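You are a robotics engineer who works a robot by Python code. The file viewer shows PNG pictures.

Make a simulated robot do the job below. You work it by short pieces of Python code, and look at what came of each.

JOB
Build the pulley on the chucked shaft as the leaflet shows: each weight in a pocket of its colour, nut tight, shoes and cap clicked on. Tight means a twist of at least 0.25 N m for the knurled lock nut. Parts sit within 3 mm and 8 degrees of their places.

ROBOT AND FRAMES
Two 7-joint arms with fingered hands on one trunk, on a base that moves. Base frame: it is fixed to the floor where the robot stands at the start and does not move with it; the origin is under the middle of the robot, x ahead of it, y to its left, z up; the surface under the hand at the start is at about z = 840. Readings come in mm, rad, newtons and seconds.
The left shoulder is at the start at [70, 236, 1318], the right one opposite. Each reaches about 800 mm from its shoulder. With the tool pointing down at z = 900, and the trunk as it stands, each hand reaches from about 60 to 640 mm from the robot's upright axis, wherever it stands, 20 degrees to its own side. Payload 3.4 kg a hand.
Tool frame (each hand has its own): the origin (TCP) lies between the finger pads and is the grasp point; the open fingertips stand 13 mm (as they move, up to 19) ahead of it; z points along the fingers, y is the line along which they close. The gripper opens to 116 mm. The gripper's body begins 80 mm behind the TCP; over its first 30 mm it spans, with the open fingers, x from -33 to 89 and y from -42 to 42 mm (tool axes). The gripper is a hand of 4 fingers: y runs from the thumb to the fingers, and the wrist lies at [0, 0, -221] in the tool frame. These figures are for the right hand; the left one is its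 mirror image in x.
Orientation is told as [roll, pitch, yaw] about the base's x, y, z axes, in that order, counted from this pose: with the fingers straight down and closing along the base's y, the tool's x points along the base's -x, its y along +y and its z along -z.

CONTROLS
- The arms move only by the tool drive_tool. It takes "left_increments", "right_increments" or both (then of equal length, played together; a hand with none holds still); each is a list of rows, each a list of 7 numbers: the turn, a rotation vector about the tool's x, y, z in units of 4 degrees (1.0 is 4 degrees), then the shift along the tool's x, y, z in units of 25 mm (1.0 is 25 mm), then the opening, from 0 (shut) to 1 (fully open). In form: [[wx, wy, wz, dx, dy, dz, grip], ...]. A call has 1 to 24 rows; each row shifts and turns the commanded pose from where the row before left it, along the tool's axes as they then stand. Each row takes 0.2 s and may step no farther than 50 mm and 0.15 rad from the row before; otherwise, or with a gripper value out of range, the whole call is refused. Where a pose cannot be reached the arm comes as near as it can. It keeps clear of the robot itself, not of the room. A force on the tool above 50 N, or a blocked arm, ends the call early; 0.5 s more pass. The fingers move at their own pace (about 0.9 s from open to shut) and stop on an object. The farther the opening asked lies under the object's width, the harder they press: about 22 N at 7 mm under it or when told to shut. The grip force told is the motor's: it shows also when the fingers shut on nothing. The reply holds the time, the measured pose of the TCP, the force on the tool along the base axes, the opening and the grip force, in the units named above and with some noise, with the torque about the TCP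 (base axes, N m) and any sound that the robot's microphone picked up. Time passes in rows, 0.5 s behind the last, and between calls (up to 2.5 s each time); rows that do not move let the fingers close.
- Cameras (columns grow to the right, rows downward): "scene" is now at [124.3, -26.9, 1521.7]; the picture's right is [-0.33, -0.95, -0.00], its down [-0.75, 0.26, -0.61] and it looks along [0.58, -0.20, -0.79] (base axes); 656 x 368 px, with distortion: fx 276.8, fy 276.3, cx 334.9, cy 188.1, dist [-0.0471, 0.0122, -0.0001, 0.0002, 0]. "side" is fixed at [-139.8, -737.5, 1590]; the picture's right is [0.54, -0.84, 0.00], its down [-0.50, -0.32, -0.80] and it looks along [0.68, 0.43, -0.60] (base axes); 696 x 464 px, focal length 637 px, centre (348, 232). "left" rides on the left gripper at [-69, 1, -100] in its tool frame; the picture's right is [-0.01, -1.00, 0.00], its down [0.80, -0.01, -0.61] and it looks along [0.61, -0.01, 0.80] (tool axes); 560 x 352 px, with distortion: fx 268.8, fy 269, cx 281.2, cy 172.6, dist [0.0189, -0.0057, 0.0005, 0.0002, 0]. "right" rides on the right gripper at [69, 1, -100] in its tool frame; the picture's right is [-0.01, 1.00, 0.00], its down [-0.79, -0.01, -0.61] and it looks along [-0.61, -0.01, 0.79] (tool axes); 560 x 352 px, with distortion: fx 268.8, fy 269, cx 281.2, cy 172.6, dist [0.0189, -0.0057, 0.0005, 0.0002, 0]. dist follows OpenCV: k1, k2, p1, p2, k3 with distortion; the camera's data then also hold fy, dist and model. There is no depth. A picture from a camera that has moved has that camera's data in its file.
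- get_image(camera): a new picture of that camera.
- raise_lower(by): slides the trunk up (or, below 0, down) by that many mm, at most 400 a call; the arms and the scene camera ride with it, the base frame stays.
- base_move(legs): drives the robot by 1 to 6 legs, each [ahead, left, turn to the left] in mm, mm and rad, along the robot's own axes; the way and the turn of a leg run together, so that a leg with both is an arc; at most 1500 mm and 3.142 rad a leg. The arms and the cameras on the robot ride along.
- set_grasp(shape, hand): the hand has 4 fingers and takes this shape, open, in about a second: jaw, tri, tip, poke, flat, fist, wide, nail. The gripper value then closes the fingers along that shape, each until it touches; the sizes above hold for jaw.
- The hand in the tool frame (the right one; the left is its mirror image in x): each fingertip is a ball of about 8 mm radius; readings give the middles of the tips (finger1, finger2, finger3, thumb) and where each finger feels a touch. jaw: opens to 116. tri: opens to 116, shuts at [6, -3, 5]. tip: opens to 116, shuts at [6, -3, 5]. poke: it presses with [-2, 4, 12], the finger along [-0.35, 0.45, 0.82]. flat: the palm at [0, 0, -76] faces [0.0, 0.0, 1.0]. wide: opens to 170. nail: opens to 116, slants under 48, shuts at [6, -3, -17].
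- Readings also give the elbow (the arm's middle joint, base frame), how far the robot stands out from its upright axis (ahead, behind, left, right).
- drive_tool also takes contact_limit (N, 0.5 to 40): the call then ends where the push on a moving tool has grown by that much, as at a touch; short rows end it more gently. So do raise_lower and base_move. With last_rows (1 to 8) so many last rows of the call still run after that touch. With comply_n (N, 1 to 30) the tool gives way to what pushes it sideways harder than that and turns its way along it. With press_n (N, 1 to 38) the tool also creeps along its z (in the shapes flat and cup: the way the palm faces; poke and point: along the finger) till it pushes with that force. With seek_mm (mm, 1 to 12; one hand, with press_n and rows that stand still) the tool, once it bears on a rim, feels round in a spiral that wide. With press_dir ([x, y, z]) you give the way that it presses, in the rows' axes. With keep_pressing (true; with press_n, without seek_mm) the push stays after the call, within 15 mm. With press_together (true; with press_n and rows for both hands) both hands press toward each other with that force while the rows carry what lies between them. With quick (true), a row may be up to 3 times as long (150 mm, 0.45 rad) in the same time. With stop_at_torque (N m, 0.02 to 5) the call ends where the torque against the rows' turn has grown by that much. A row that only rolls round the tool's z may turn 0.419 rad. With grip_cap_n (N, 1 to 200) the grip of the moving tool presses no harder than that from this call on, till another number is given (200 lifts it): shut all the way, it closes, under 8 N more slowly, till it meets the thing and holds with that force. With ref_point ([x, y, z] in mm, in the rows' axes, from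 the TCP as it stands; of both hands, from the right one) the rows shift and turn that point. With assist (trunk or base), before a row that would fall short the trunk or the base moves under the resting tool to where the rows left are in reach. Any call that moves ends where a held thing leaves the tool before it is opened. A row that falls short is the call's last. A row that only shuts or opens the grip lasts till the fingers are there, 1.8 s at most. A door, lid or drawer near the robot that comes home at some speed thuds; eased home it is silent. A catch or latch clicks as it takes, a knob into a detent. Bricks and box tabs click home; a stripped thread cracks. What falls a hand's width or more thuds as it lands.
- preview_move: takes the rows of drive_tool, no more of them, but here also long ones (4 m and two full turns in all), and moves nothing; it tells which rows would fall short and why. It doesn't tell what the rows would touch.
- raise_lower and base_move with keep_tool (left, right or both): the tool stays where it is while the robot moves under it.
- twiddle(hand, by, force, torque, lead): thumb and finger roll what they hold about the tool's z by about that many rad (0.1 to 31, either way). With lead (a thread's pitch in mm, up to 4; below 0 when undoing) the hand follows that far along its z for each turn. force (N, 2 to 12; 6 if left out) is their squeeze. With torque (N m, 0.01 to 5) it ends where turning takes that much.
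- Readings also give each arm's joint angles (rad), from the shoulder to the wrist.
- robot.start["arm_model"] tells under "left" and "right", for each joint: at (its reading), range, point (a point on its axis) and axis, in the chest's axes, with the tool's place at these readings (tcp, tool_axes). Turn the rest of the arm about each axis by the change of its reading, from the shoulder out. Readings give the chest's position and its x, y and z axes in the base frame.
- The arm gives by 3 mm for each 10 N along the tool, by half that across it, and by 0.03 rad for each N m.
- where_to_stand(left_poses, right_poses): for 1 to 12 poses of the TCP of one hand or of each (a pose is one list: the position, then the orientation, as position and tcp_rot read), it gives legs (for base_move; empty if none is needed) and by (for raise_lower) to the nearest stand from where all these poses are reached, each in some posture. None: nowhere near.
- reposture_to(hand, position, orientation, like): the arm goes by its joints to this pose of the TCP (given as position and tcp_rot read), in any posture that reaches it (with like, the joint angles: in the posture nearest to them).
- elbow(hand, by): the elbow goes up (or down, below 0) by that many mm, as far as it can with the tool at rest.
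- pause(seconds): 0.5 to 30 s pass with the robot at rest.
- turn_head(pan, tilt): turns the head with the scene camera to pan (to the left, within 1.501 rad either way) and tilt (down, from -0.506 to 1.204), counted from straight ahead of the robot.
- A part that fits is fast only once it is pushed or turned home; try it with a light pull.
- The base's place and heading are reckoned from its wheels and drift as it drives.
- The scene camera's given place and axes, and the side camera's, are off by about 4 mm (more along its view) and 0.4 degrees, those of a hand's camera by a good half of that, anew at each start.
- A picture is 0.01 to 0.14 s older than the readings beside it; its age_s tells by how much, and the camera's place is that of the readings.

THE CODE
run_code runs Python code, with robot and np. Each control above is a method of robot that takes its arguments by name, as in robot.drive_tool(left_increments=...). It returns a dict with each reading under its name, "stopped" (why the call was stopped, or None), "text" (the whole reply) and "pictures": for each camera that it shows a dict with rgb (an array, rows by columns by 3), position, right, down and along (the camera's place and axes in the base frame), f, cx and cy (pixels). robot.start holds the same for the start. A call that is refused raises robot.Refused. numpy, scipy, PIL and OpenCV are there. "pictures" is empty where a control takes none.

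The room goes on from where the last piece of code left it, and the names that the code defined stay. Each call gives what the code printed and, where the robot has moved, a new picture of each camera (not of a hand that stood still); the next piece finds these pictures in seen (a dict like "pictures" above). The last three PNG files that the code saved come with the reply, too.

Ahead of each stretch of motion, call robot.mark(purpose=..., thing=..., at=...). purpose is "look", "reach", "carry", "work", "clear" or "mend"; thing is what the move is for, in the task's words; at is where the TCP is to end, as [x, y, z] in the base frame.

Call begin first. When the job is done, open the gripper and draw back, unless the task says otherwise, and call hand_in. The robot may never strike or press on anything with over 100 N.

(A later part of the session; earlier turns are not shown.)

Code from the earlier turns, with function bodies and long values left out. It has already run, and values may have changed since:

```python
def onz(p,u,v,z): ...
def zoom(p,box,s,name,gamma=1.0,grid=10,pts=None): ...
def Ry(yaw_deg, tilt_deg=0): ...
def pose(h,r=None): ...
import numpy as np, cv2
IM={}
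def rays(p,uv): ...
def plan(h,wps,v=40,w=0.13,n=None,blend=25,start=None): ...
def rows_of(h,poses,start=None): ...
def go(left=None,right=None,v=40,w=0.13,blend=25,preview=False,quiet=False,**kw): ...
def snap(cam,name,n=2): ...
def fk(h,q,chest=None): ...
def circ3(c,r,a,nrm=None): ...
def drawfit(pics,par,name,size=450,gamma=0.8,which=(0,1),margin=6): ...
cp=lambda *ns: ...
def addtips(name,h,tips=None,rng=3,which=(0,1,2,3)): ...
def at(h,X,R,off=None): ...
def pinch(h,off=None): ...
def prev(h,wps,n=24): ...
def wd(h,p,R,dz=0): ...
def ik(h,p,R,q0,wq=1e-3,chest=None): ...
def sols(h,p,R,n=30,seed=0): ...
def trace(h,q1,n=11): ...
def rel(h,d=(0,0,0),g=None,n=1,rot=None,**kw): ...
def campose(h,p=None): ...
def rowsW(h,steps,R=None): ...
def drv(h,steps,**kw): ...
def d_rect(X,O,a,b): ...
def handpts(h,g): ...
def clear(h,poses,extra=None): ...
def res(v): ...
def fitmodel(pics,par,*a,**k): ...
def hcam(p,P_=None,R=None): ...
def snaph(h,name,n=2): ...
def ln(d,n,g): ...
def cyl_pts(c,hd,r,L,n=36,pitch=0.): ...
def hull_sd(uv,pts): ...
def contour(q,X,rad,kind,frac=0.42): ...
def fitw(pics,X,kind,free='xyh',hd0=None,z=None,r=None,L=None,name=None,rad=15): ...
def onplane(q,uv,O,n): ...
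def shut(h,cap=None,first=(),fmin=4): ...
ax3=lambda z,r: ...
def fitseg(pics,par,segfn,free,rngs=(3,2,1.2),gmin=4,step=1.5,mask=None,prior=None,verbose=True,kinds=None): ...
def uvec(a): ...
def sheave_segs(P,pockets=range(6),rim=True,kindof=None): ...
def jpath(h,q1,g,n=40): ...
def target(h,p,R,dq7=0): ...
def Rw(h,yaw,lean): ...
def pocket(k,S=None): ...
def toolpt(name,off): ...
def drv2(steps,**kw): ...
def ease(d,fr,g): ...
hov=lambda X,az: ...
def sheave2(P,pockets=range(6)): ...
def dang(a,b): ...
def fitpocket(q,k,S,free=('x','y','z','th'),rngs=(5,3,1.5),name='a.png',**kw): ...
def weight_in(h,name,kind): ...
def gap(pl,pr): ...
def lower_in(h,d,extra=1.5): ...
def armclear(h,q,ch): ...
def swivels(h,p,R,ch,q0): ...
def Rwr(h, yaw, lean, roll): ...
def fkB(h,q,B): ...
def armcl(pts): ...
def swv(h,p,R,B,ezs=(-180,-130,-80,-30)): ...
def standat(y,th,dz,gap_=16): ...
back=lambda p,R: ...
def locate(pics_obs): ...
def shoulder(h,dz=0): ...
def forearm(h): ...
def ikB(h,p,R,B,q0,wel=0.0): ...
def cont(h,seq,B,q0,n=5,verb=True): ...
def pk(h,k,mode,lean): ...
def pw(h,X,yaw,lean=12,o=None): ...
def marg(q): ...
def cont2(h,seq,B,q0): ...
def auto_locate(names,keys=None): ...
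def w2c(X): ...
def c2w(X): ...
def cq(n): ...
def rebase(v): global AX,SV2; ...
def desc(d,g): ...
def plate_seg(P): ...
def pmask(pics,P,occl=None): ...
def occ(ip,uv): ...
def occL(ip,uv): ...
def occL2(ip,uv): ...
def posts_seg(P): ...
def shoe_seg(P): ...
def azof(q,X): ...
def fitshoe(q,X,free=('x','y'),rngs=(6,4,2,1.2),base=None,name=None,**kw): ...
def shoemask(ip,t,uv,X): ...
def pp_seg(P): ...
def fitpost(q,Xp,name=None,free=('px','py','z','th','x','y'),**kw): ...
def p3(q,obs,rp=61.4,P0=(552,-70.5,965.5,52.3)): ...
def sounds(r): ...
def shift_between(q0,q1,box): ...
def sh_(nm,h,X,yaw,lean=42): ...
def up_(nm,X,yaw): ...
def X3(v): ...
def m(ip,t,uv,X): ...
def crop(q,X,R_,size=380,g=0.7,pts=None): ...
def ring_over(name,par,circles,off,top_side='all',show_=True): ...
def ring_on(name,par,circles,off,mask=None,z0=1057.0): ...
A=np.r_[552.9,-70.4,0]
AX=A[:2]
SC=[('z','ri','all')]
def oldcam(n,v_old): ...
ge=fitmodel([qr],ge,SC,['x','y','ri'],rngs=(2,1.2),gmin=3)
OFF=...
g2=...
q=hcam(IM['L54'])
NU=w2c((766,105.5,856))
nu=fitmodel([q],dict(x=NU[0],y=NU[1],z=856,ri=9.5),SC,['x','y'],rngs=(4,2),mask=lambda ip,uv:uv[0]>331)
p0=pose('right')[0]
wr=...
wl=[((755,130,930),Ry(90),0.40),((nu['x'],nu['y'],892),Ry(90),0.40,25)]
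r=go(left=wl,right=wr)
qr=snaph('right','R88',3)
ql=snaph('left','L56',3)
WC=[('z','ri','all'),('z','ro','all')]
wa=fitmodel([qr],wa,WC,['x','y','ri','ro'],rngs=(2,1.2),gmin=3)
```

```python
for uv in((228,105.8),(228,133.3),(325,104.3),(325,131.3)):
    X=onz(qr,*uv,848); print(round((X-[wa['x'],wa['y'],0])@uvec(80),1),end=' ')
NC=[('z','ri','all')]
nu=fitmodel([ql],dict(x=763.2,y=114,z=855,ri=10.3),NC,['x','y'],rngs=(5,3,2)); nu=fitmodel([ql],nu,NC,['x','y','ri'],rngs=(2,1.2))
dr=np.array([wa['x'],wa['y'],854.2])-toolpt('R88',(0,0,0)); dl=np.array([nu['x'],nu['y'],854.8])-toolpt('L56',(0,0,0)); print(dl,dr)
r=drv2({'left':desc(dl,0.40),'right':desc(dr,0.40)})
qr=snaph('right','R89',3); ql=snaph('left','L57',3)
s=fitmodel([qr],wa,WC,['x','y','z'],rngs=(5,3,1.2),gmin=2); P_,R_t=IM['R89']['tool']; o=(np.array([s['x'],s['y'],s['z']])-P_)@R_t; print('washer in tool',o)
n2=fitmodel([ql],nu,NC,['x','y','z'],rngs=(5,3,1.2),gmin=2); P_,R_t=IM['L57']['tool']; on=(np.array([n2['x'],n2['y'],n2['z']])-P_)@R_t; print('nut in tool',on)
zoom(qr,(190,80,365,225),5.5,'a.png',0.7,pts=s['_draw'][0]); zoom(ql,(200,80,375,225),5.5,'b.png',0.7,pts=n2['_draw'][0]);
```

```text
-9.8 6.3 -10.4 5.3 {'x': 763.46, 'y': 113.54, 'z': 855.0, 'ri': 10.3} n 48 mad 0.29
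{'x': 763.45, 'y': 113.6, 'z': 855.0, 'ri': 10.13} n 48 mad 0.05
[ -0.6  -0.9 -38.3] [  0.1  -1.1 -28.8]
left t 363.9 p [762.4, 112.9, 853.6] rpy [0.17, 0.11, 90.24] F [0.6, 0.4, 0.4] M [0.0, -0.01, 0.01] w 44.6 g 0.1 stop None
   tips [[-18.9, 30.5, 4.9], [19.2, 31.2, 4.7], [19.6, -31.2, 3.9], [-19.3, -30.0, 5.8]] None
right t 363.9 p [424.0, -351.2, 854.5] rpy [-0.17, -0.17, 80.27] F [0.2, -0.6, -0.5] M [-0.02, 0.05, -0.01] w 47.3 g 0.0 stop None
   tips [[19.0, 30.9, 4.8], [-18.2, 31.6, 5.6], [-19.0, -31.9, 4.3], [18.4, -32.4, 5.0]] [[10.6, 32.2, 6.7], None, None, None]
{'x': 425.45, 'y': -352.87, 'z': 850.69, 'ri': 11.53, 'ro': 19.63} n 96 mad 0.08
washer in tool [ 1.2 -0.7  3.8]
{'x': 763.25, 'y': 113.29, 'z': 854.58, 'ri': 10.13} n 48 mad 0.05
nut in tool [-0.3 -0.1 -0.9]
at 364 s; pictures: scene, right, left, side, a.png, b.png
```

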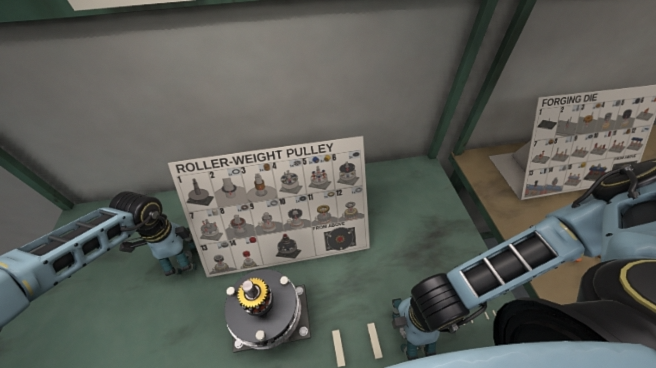

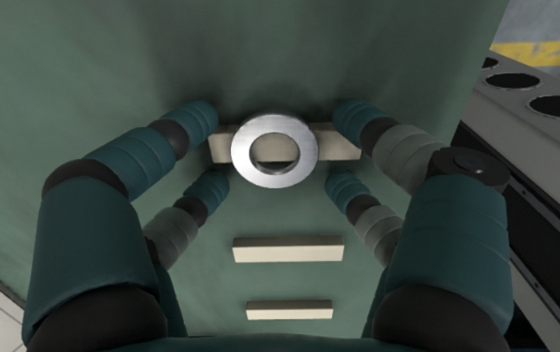

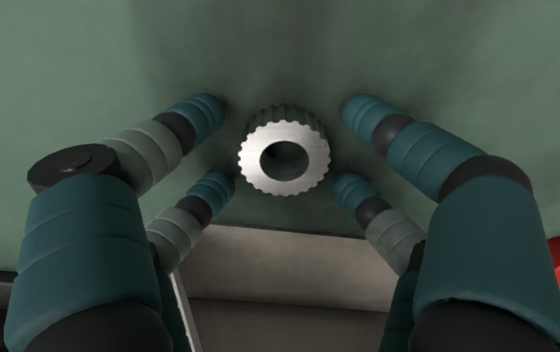

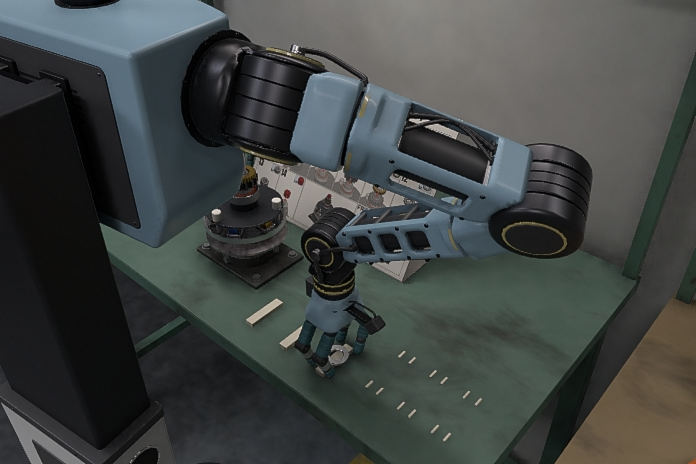

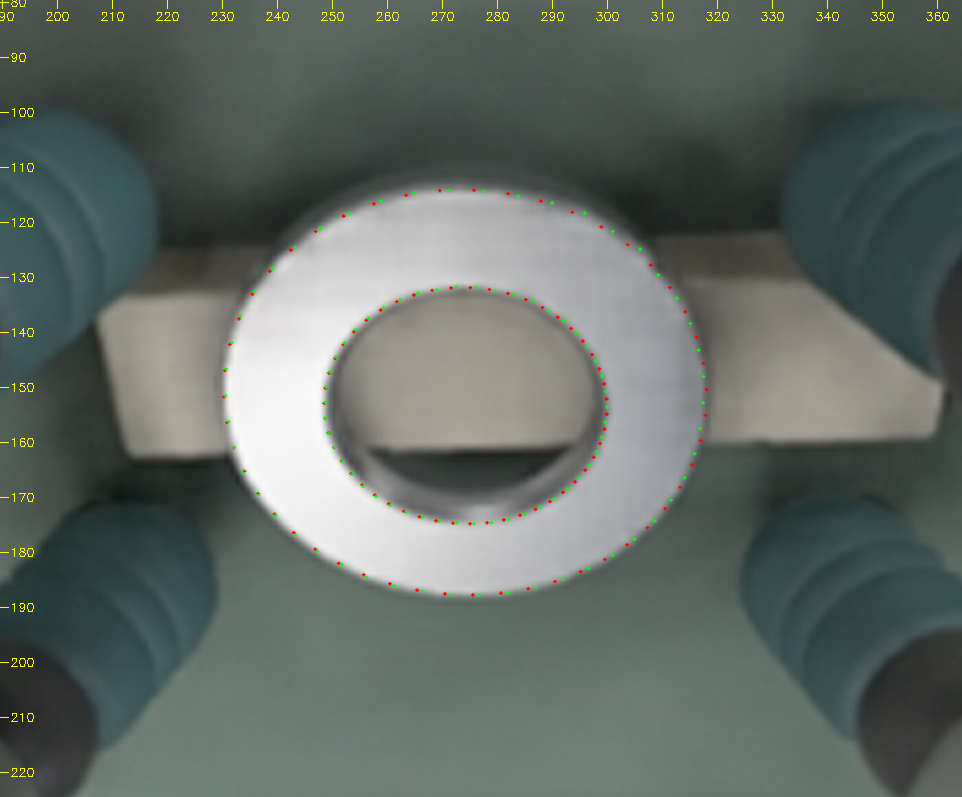

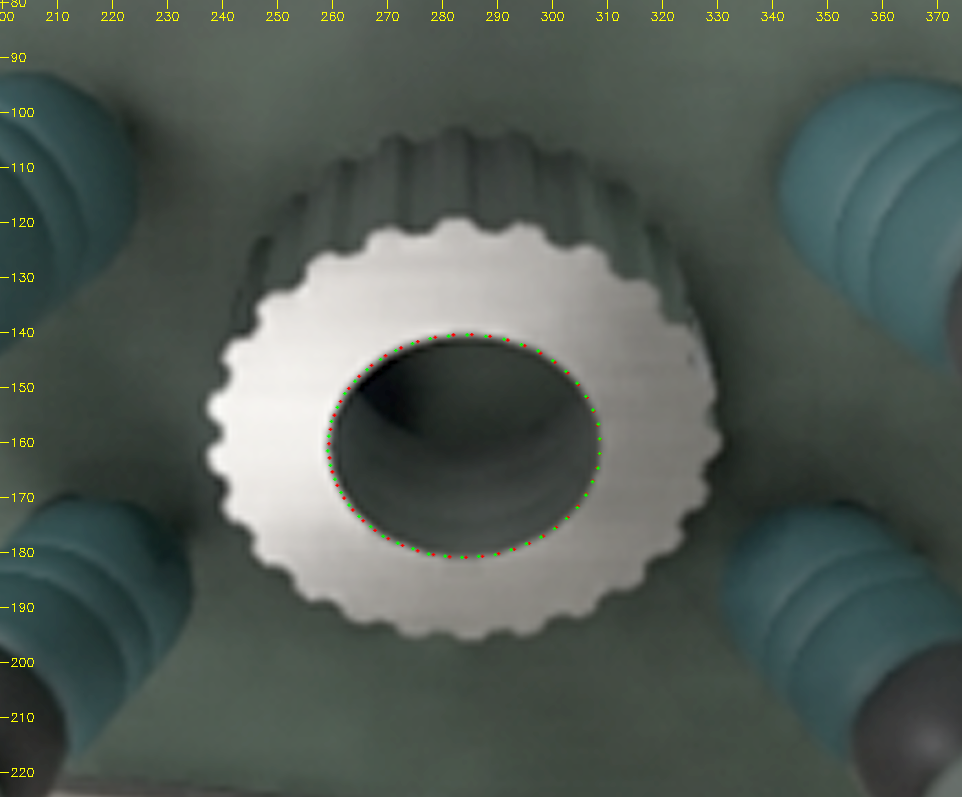

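```python
dr=uvec(260)*1.5+uvec(350)*0.6+[0,0,-1.0]; dl=np.array([0,0.2,1.2])
r=drv2({'left':[(dl,0.34),((0,0,0),0.0)],'right':[(dr,0.34),((0,0,0),0.0)]},grip_cap_n=7.5)
for i in range(3):
    if min(r['left_grasp_force'],r['right_grasp_force'])>=5.5: break
    r=drv2({h:[((0,0,0),0.0)]*3 for h in('left','right')})
qr=snaph('right','R90',3); ql=snaph('left','L58',3)
c=toolpt('R90',(0,0,2.8)); s=fitmodel([qr],dict(wa,x=c[0],y=c[1],z=c[2],tx=0,ty=0),WC,['x','y','z','tx','ty'],rngs=(3,2,1.2),gmin=2); P_,R_t=IM['R90']['tool']; OFF=(np.array([s['x'],s['y'],s['z']])-P_)@R_t; print('washer in tool',OFF)
c=toolpt('L58',(0,0,0.3)); n2=fitmodel([ql],dict(nu,x=c[0],y=c[1],z=c[2]),NC,['x','y','z'],rngs=(4,2,1.2),gmin=2); P_,R_t=IM['L58']['tool']; NOFF=(np.array([n2['x'],n2['y'],n2['z']])-P_)@R_t; print('nut in tool',NOFF)
zoom(qr,(190,80,365,225),5.5,'a.png',0.7,pts=s['_draw'][0]); zoom(ql,(200,80,375,225),5.5,'b.png',0.7,pts=n2['_draw'][0]);
```

```text
left t 365.8 p [763.3, 114.8, 855.3] rpy [0.06, 0.11, 90.24] F [-0.2, 1.0, 0.4] M [-0.04, -0.01, -0.01] w 17.2 g 4.3 stop None
   tips [[-19.3, 16.4, 4.0], [19.3, 18.3, 4.0], [19.4, -16.5, 3.3], [-18.8, -14.1, 4.3]] [[-13.2, 12.6, 4.1], [13.1, 14.4, 4.5], [14.8, -12.3, 4.7], [-14.1, -11.3, 3.9]]
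right t 365.8 p [424.5, -353.5, 854.2] rpy [-0.17, -0.17, 80.27] F [-0.4, -0.6, -0.1] M [0.03, -0.02, 0.01] w 22.9 g 7.1 stop None
   tips [[19.3, 17.0, 2.4], [-19.0, 15.0, 4.3], [-18.7, -17.7, 4.3], [19.3, -17.7, 4.6]] [[14.7, 11.7, 3.0], [-13.9, 12.8, 4.3], [-14.9, -12.7, 3.4], [14.3, -15.0, 3.2]]
left t 366.5 p [763.3, 114.8, 855.4] rpy [0.06, 0.11, 90.24] F [0.2, -0.9, -0.6] M [0.03, 0.02, 0.01] w 17.0 g 5.1 stop None
   tips [[-19.3, 16.4, 4.0], [18.4, 16.4, 4.1], [19.4, -16.5, 3.3], [-18.8, -14.1, 4.3]] [[-13.8, 13.2, 4.9], [13.2, 14.4, 4.2], [15.3, -12.3, 4.0], [-14.2, -11.5, 4.4]]
right t 366.5 p [424.5, -353.6, 854.2] rpy [-0.17, -0.17, 80.27] F [0.4, 0.4, -0.3] M [0.03, 0.0, 0.02] w 23.0 g 7.6 stop None
   tips [[19.3, 17.0, 2.4], [-19.0, 15.0, 4.3], [-18.7, -17.7, 4.3], [19.3, -17.7, 4.6]] [[14.4, 13.1, 2.8], [-14.0, 12.2, 4.2], [-14.9, -12.9, 3.8], [14.4, -15.2, 3.9]]
left t 367.2 p [763.3, 114.8, 855.4] rpy [0.06, 0.11, 90.24] F [-0.6, -0.5, -0.3] M [-0.03, -0.04, 0.01] w 17.0 g 5.1 stop None
   tips [[-19.3, 16.4, 4.0], [18.4, 16.4, 4.1], [19.4, -16.5, 3.3], [-18.8, -14.1, 4.3]] [[-14.6, 13.1, 4.1], [12.4, 14.0, 3.7], [14.6, -11.8, 4.2], [-14.4, -11.0, 3.5]]
right t 367.2 p [424.5, -353.6, 854.2] rpy [-0.17, -0.17, 80.27] F [0.3, -0.4, -0.3] M [-0.01, -0.01, -0.02] w 23.2 g 8.1 stop None
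   tips [[19.3, 17.0, 2.4], [-19.0, 15.0, 4.3], [-18.7, -17.7, 4.3], [19.3, -17.7, 4.6]] [[14.9, 12.4, 3.1], [-14.4, 12.1, 3.7], [-15.2, -12.3, 4.4], [14.1, -14.8, 3.5]]
left t 367.9 p [763.3, 114.8, 855.4] rpy [0.06, 0.11, 90.24] F [0.1, -0.7, -0.4] M [-0.01, -0.01, 0.0] w 17.0 g 5.1 stop None
   tips [[-19.3, 16.4, 4.0], [18.4, 16.4, 4.1], [19.4, -16.5, 3.3], [-18.8, -14.1, 4.3]] [[-13.9, 13.6, 3.6], [13.0, 13.7, 3.3], [14.7, -12.4, 4.1], [-14.1, -11.5, 4.4]]
right t 367.9 p [424.5, -353.6, 854.2] rpy [-0.17, -0.17, 80.27] F [0.2, 0.0, -0.2] M [0.02, 0.02, -0.01] w 23.3 g 7.4 stop None
   tips [[19.3, 17.0, 2.4], [-19.0, 15.0, 4.3], [-18.7, -17.7, 4.3], [19.3, -17.7, 4.6]] [[14.7, 12.5, 1.8], [-14.0, 12.4, 3.8], [-15.0, -13.2, 2.9], [14.1, -15.5, 4.2]]
{'x': 425.67, 'y': -353.82, 'z': 851.7, 'ri': 11.53, 'ro': 19.63, 'tx': 0.42, 'ty': 0.15} n 96 mad 0.11
washer in tool [ 0.1 -1.   2.3]
{'x': 762.95, 'y': 113.79, 'z': 855.63, 'ri': 10.13} n 48 mad 0.05
nut in tool [ 0.9  0.2 -0.1]
at 368 s; pictures: scene, right, left, side, a.png, b.png
```

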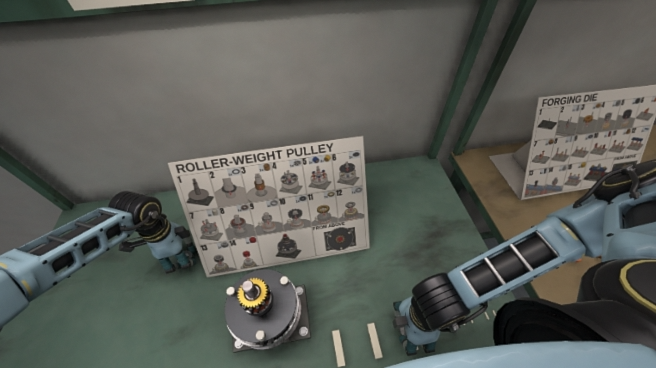

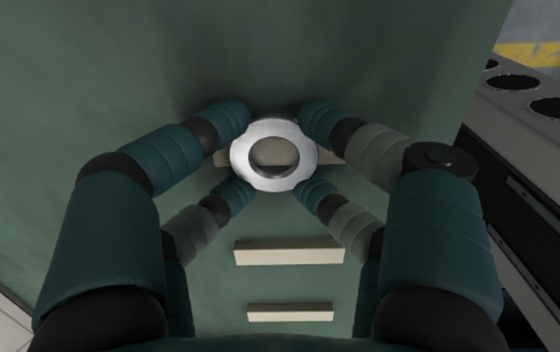

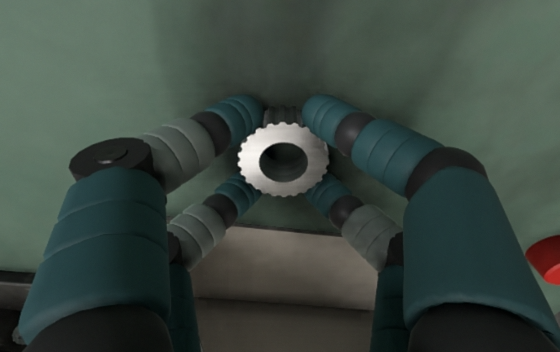

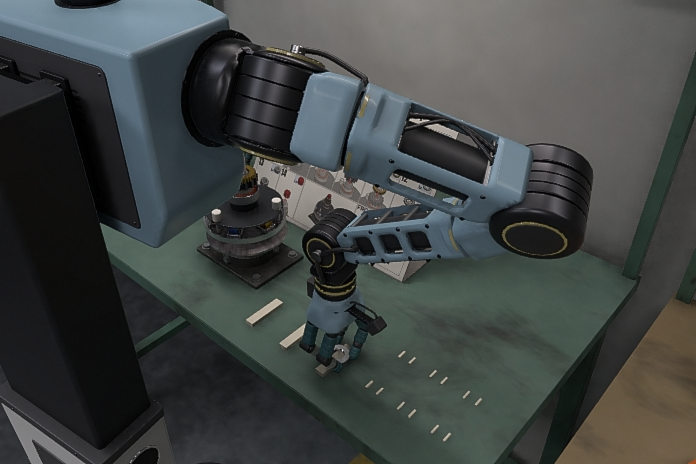

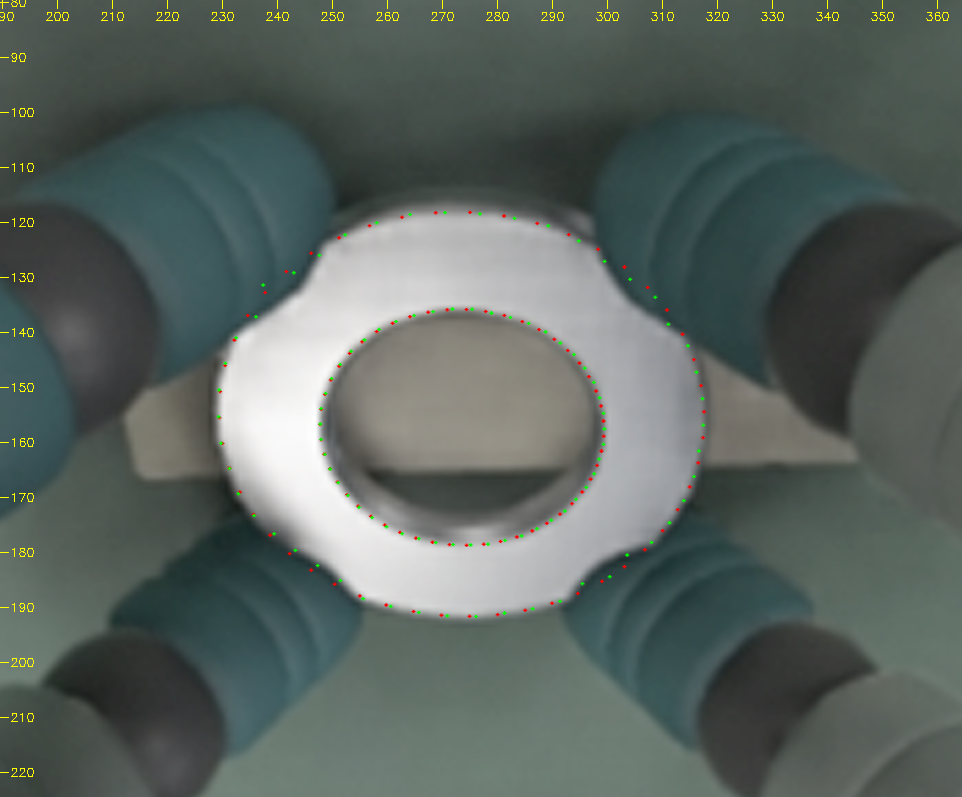

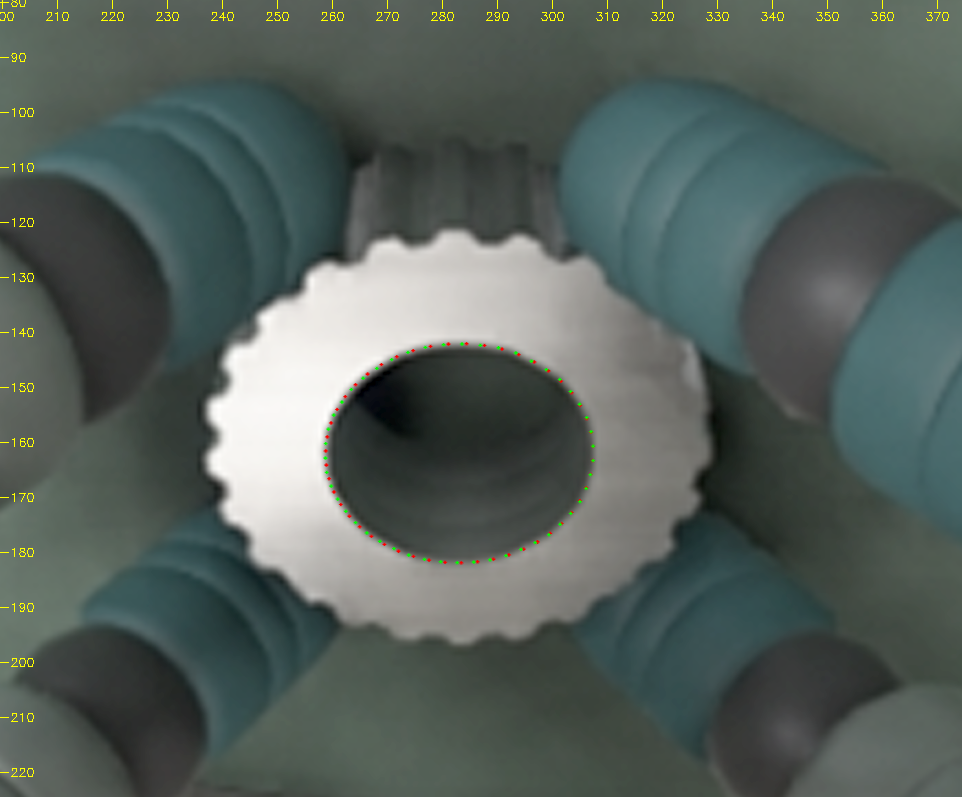

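```python
p0=pose('right')[0]; pl0=pose('left')[0]
wr=[(p0+[2,0,22],None,None,14),((495,-325,915),Ry(90),None),((565,-215,1050),Ry(110),None),(A+[6,-60,1079],Ry(120),None),(A+[0,0,1075],Ry(120),None,25)]
wl=[(pl0+[0,4,35],None,None,22),((700,150,950),None,None),((610,125,1040),Ry(110),None)]
N=len(plan('right',wr)); pr=plan('right',wr,n=N); pl=plan('left',wl,n=N); clear('right',[(p,R,0.18) for p,R,g in pr]); clear('left',[(p,R,0.16) for p,R,g in pl]); print(gap(pl,pr))
r=go(left=wl,right=wr,preview=True); assert r['text'].startswith('every')
robot.mark(purpose='carry',thing='steel washer',at=(A+[0,0,1035]).round().tolist())
r=go(left=wl,right=wr)
qr=snaph('right','R91',3); d,b,t=ring_over('R91',wa,WC,OFF,'far')
```

```text
right clear {'leaf': 133, 'shaft': 6, 'table': 8, 'disc': 75, 'wall': 351} wrist dist 254 387
left clear {'leaf': 24, 'shaft': 148, 'table': 8, 'disc': 113, 'wall': 211} wrist dist 310 515
102.55887780485256
15 rows; every row is in reach
left fingertips at the last pose, as now bent (base frame): [[587.0, 137.0, 1035.0], [599.0, 101.0, 1035.0], [631.0, 113.0, 1035.0], [616.0, 147.0, 1035.0]]
right fingertips at the last pose, as now bent (base frame): [[549.0, -96.0, 1071.0], [532.0, -62.0, 1070.0], [560.0, -46.0, 1070.0], [579.0, -79.0, 1070.0]]
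left t 372.4 p [609.7, 124.1, 1039.0] rpy [-0.17, -0.23, 109.66] F [-0.7, -1.1, -1.1] M [0.02, 0.02, -0.01] w 15.2 g 7.5 stop None
   err [-0.3 -0.9 -1. ] [0.27, -0.08, -0.34] tips [[-18.6, 14.6, 4.8], [19.3, 16.5, 4.2], [19.4, -16.5, 3.3], [-18.8, -14.1, 4.3]] q [1.347, 1.267, -1.539, 2.227, -1.74, 1.471, 1.307]
right t 372.4 p [554.3, -71.7, 1076.5] rpy [0.0, 0.0, 119.92] F [-0.1, -0.4, -0.5] M [0.02, -0.03, -0.01] w 22.6 g 7.1 stop None
   err [ 1.4 -1.3  1.5] [0.0, 0.0, -0.08] tips [[19.3, 17.0, 2.4], [-19.0, 15.0, 4.3], [-18.6, -18.1, 3.0], [19.3, -17.7, 4.6]] q [1.545, 0.126, -1.623, 1.885, -1.616, 1.525, 1.243]
["left joints allow a turn about the tool's z of: [4.189, -1.571]", "right joints allow a turn about the tool's z of: [1.745, -4.189]"]
{'x': 556.1, 'y': -71.36, 'z': 1073.06, 'ri': 11.53, 'ro': 19.63} n 94 mad 0.10
{'x': 552.19, 'y': -70.51, 'z': 1057.3, 'r': 8.5} n 24 mad 0.23
in tool [ 0.  -0.9  2.6]
offset [-3.9  0.9  0. ]
at 372 s; pictures: scene, right, left, side, a.png
```

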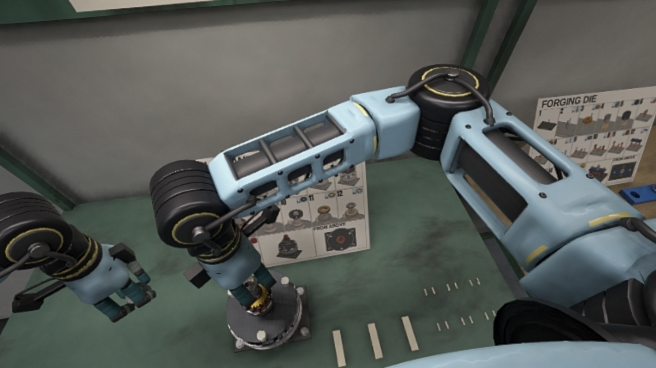

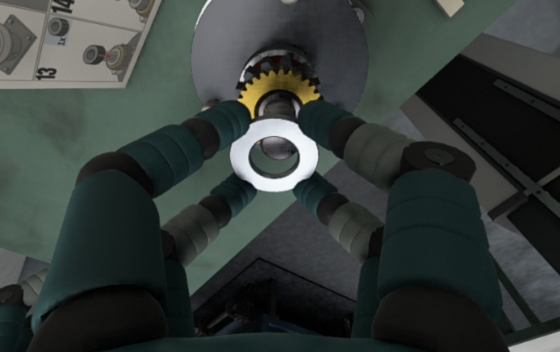

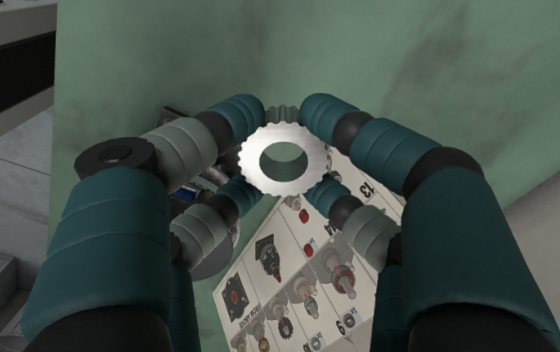

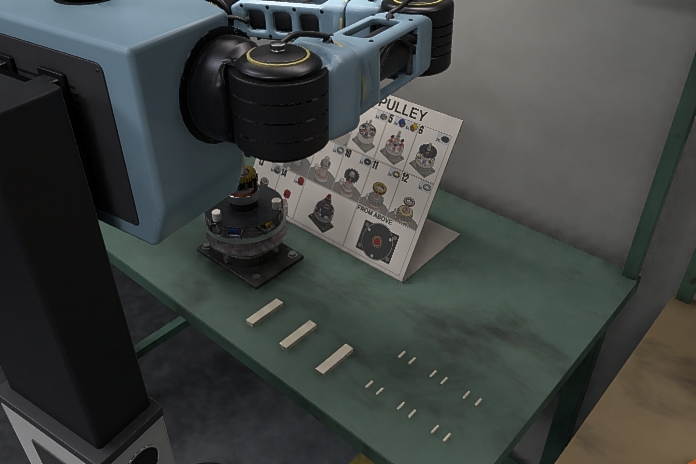

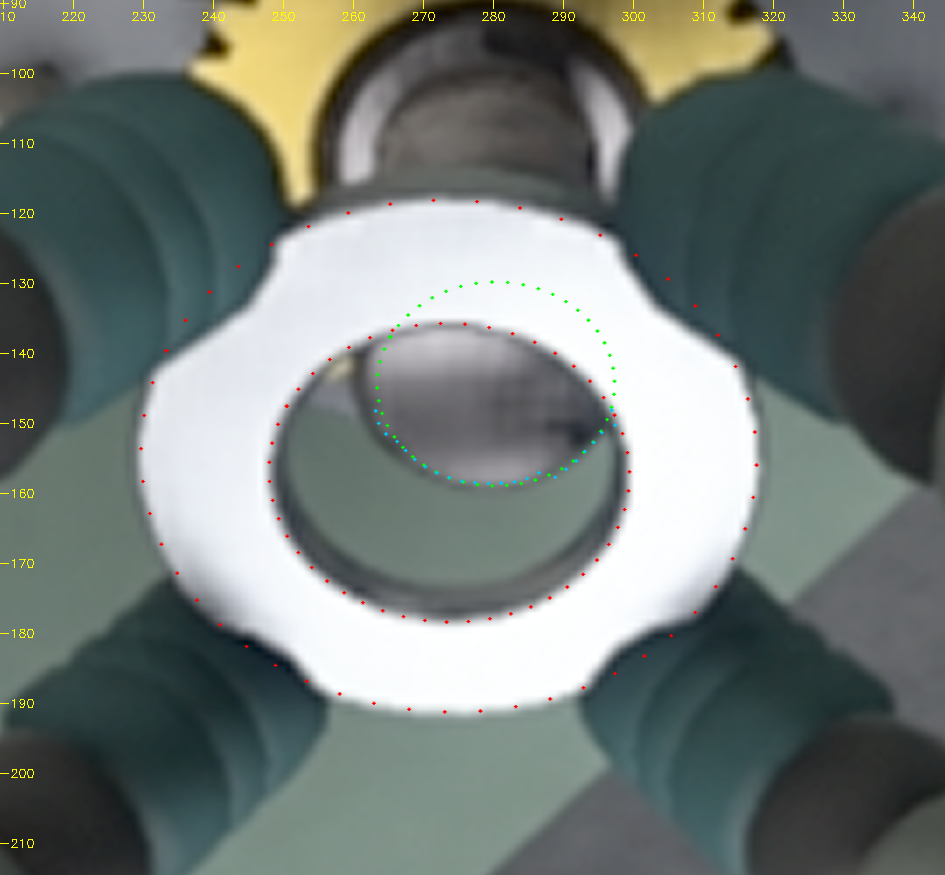

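```python
r=drv('right',[((-2.4,0.3,-4),0),((-1.2,0.1,-5),0)])
qr=snaph('right','R92',3); d,b,t=ring_over('R92',wa,WC,(0,-0.9,2.6),'far'); print(b['z'])
```

```text
right t 373.6 p [552.0, -71.2, 1066.2] rpy [0.0, 0.0, 119.92] F [0.5, 0.4, 0.2] M [0.0, 0.03, -0.01] w 22.0 g 7.2 stop None
   tips [[19.3, 17.0, 2.4], [-19.0, 15.0, 4.3], [-19.9, -17.7, 4.6], [19.3, -17.7, 4.6]] [] [[14.9, 11.6, 3.5], [-13.4, 10.5, 4.0], [-15.0, -13.7, 3.9], [14.9, -14.7, 4.1]]
{'x': 553.74, 'y': -70.4, 'z': 1063.29, 'ri': 11.53, 'ro': 19.63} n 94 mad 0.13
{'x': 553.62, 'y': -70.87, 'z': 1057.3, 'r': 8.5} n 24 mad 0.41
in tool [ 0.2 -1.3  2.9]
offset [-0.1 -0.5  0. ]
1063.288148675346
at 374 s; pictures: scene, right, side, a.png
```

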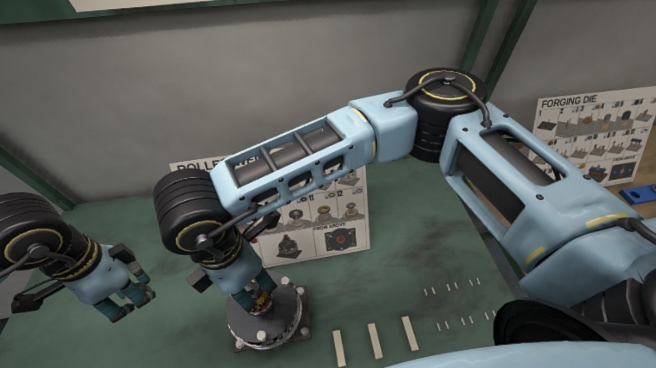

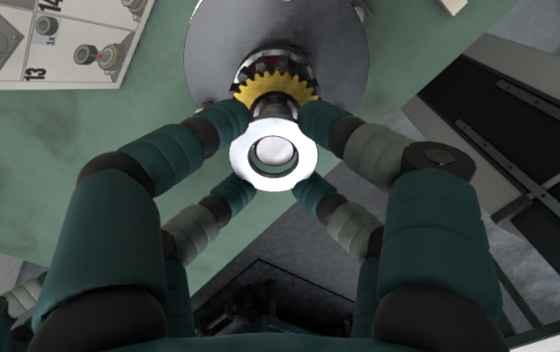

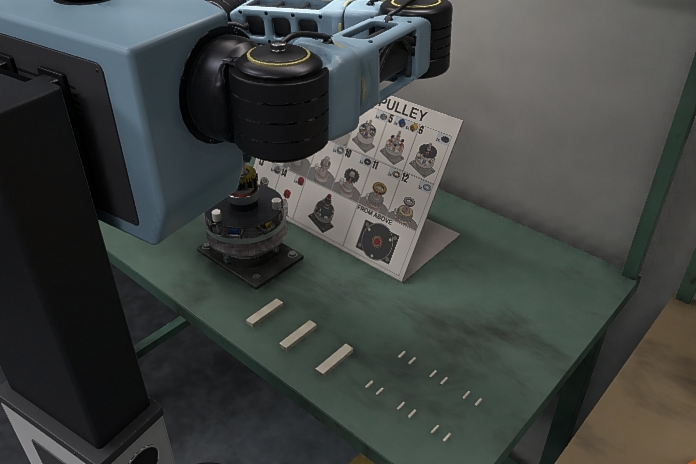

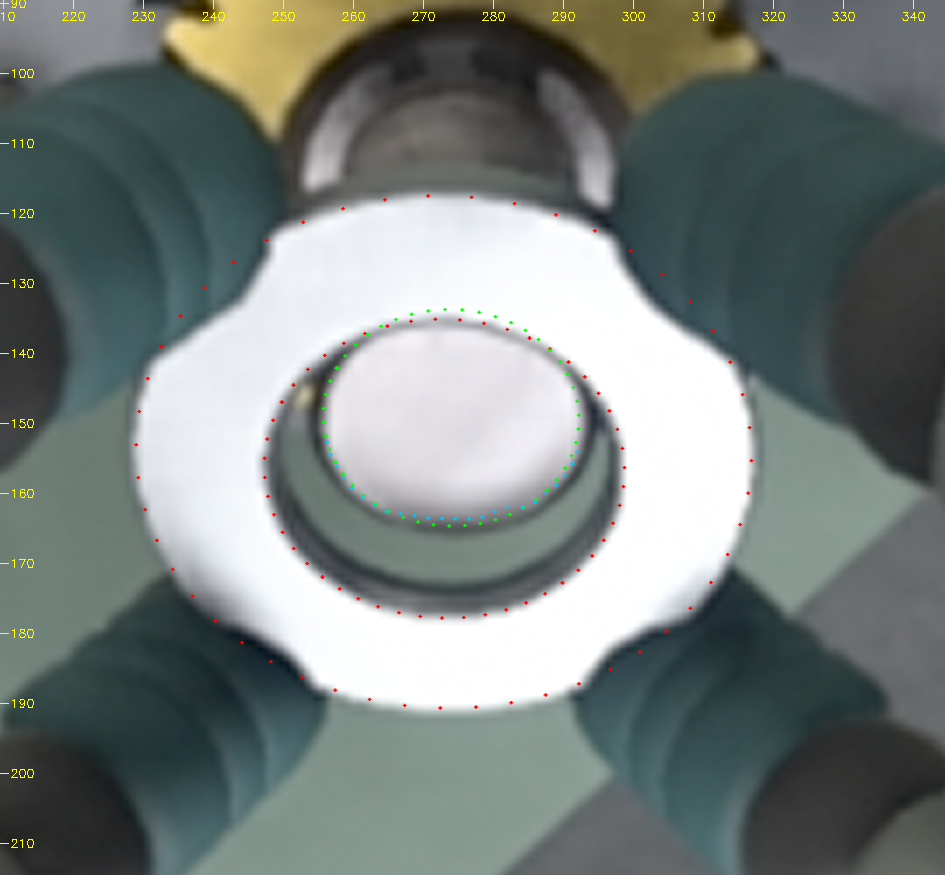

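```python
r=drv('right',[((0,-0.4,-2),0)]+ln((0,0,-33),9,0),contact_limit=3); sounds(r)
qr=snaph('right','R93',2); zoom(qr,(200,80,355,230),5.5,'a.png',0.7);
```

```text
right t 376.3 p [550.6, -69.8, 1036.5] rpy [0.11, 0.0, 120.03] F [-0.7, 0.2, -0.9] M [0.02, 0.03, 0.01] w 23.7 g 7.2 stop stopped in row 10 (right hand): the force on the tool changed by as much as was asked; the commanded pose now lies on the row's line, as far along as the tool got
   tips [[19.3, 17.0, 2.4], [-19.0, 15.0, 4.3], [-19.3, -18.9, 3.0], [19.3, -17.7, 4.6]] [] [[15.1, 12.1, 2.8], [-13.8, 11.6, 4.1], [-15.3, -12.7, 3.3], [14.2, -15.4, 3.8]]
[] {}
at 376 s; pictures: scene, right, side, a.png
```

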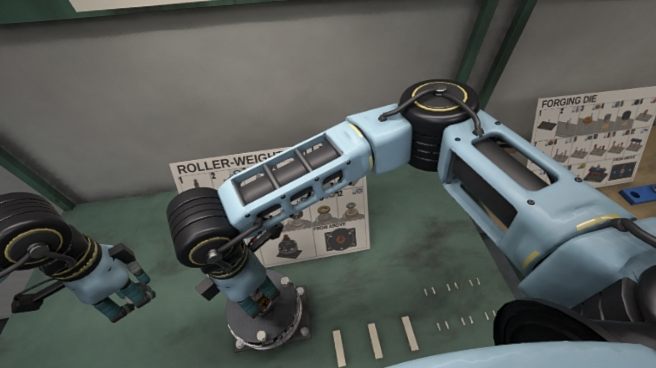

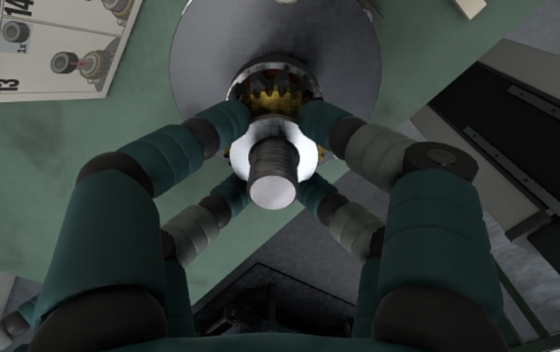

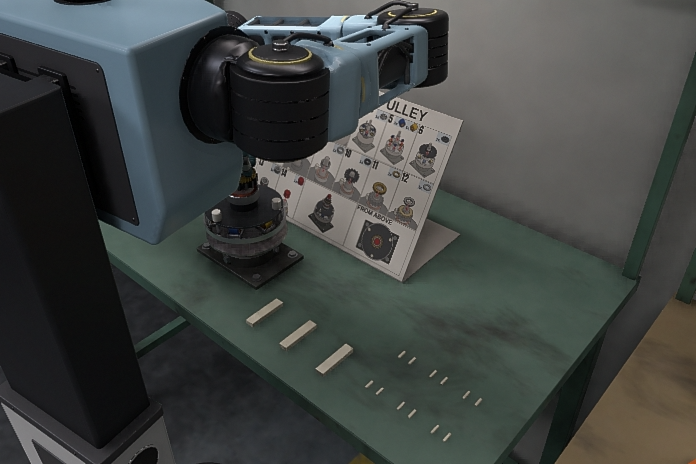

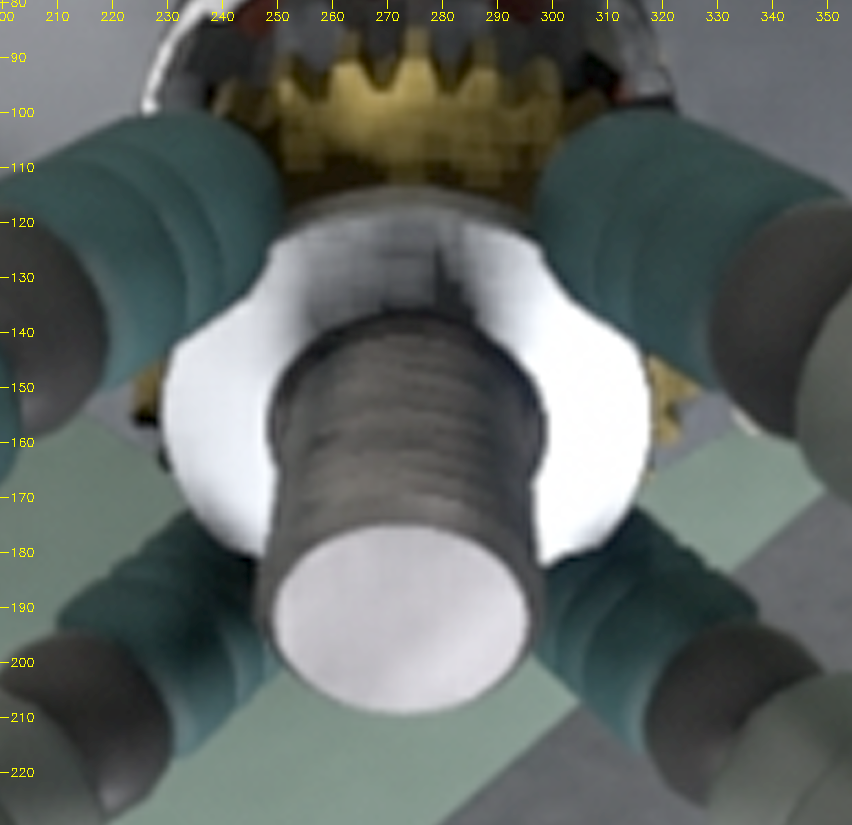

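```python
robot.mark(purpose='clear',thing='steel washer',at=(pose('right')[0]+[0,0,10]).round().tolist())
r=drv('right',[((0,0,0),0.42),((0,0,4),0.42),((0,0,6),0.42)]); sounds(r)
qr=snaph('right','R94',3)
w2=fitmodel([qr],dict(wa,x=AX[0],y=AX[1],z=1025,tx=0,ty=0),WC,['x','y','z','tx','ty'],rngs=(4,2,1.2),mask=lambda ip,uv:abs(uv[0]-274)<25 and uv[1]>135)
t=fitmodel([qr],dict(x=AX[0],y=AX[1],z=1057.5,r=8.5),[('z','r','all')],['x','y','z'],rngs=(7,4,2,1.2))
zoom(qr,(200,70,355,220),6,'a.png',0.7,pts=w2['_draw'][0]);
```

```text
right t 378.2 p [550.0, -71.0, 1045.2] rpy [0.0, 0.0, 119.92] F [0.4, 0.3, 0.3] M [0.04, 0.01, 0.02] w 49.2 g 0.0 stop None
   tips [[19.4, 32.0, 3.9], [-19.2, 32.2, 5.6], [-18.5, -32.0, 4.3], [18.4, -33.5, 4.7]] [] None
[] {}
{'x': 551.39, 'y': -69.63, 'z': 1025.19, 'ri': 11.53, 'ro': 19.63, 'tx': 1.25, 'ty': 0.89} n 58 mad 0.15
{'x': 552.24, 'y': -70.84, 'z': 1058.33, 'r': 8.5} n 48 mad 0.04
at 378 s; pictures: scene, right, side, a.png
```

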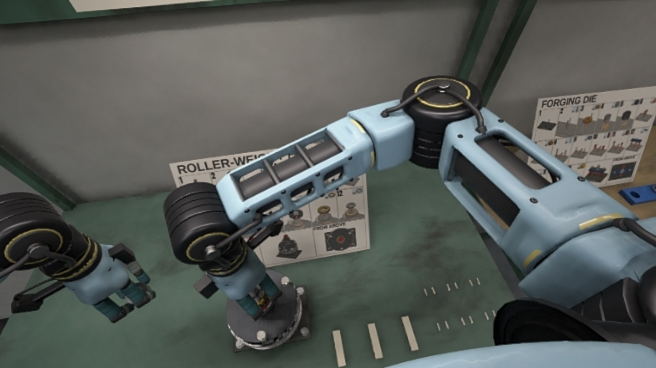

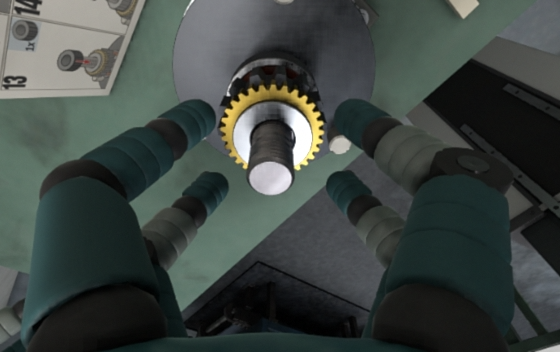

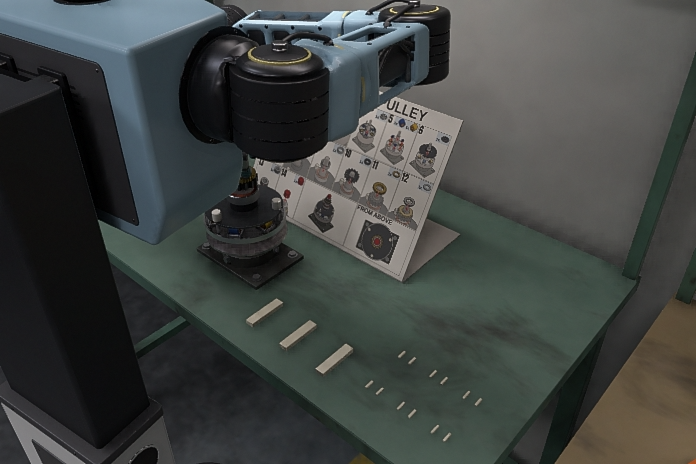

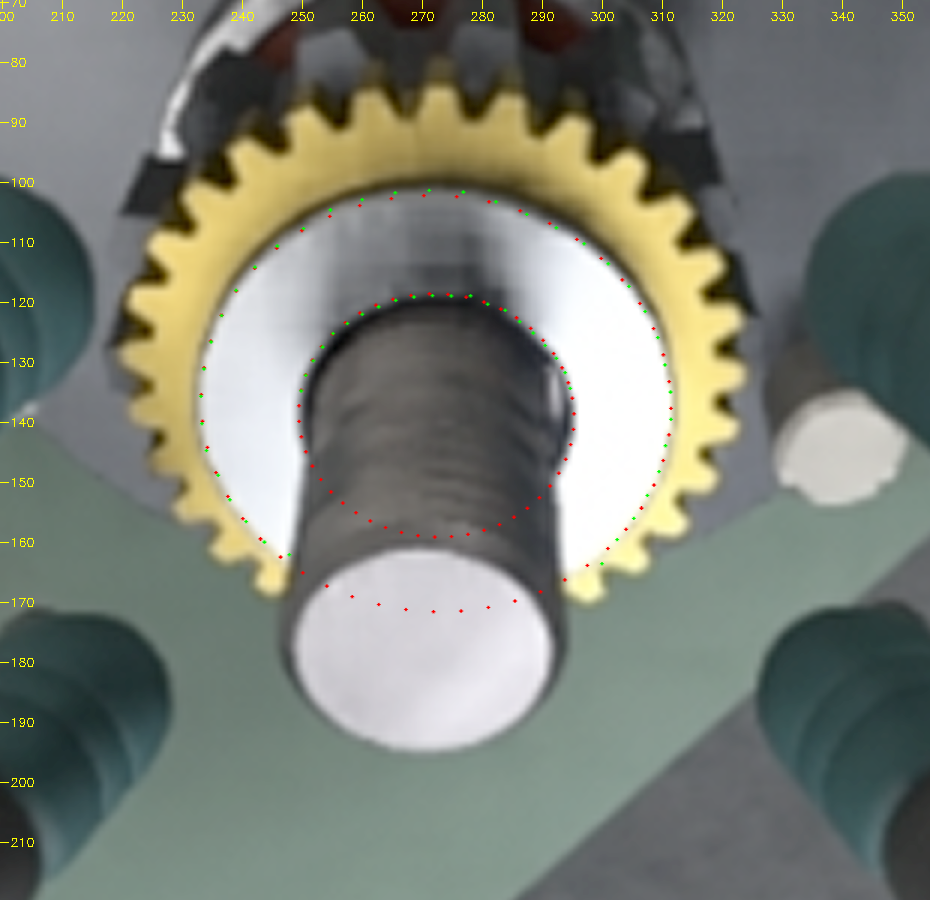

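```python
p0=pose('right')[0]; A=np.r_[552.3,-70.4,0]; AX=A[:2]
wr=[(p0+uvec(300)*58+[0,0,0],None,0.45),(A+uvec(288)*130+[0,0,1028],Rw('right',108,48),0.5)]
wl=[(A+[30,130,1075],Ry(125),None,14),(A+[8,50,1081],Ry(140),None,25),(A+[0,0,1077],Ry(145),None,22)]
N=max(len(plan('right',wr)),len(plan('left',wl))); pr=plan('right',wr,n=N); pl=plan('left',wl,n=N); clear('right',pr); clear('left',[(p,R,0.16) for p,R,g in pl]); print(N,gap(pl,pr))
r=go(left=wl,right=wr,preview=True); assert r['text'].startswith('every')
robot.mark(purpose='carry',thing='knurled lock nut',at=(A+[0,0,1072]).round().tolist())
r=go(left=wl,right=wr)
ql=snaph('left','L59',3); qr=snaph('right','R95',3); d,b,t=ring_over('L59',nu,NC,NOFF,'far'); zoom(qr,(200,110,350,280),5,'b.png',0.7);
```

```text
right clear {'leaf': 82, 'shaft': 14, 'table': 163, 'disc': 56, 'wall': 259} wrist dist 345 382
left clear {'leaf': 150, 'shaft': 8, 'table': 189, 'disc': 92, 'wall': 364} wrist dist 279 307
13 88.47452726551363
13 rows; every row is in reach
left fingertips at the last pose, as now bent (base frame): [[528.0, -72.0, 1073.0], [559.0, -94.0, 1073.0], [577.0, -67.0, 1073.0], [545.0, -48.0, 1073.0]]
right fingertips at the last pose, as now bent (base frame): [[565.0, -214.0, 1013.0], [557.0, -189.0, 1040.0], [618.0, -169.0, 1040.0], [627.0, -194.0, 1012.0]]
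left t 382.3 p [550.1, -68.9, 1078.2] rpy [0.23, 0.23, 144.84] F [-0.9, -0.7, -0.3] M [-0.01, 0.04, 0.0] w 16.2 g 7.3 stop None
   err [-2.2  1.5  1.2] [-0.32, -0.06, -0.16] tips [[-18.1, 14.8, 4.2], [19.3, 16.5, 4.2], [19.4, -16.5, 3.3], [-18.8, -14.1, 4.3]] q [1.395, 0.618, -1.497, 2.276, -1.702, 1.639, 2.602]
right t 382.3 p [592.3, -193.6, 1028.4] rpy [0.17, -47.9, 107.89] F [-0.7, 0.2, -0.5] M [0.0, 0.01, -0.03] w 56.1 g 0.0 stop None
   err [-0.2  0.4  0.4] [-0.13, 0.08, 0.02] tips [[19.0, 35.7, 3.9], [-19.0, 35.9, 2.9], [-19.0, -35.2, 3.9], [18.8, -36.6, 4.0]] q [1.066, 1.004, -1.461, 1.988, -1.166, 0.946, 0.367]
["left joints allow a turn about the tool's z of: [5.585, -0.349]", "right joints allow a turn about the tool's z of: [3.316, -3.316]"]
{'x': 549.89, 'y': -69.15, 'z': 1079.69, 'ri': 10.13} n 48 mad 0.13
{'x': 551.85, 'y': -70.68, 'z': 1057.3, 'r': 8.5} n 22 mad 0.38
in tool [ 0.   0.1 -1.4]
offset [ 2.  -1.5  0. ]
at 382 s; pictures: scene, right, left, side, a.png, b.png
```

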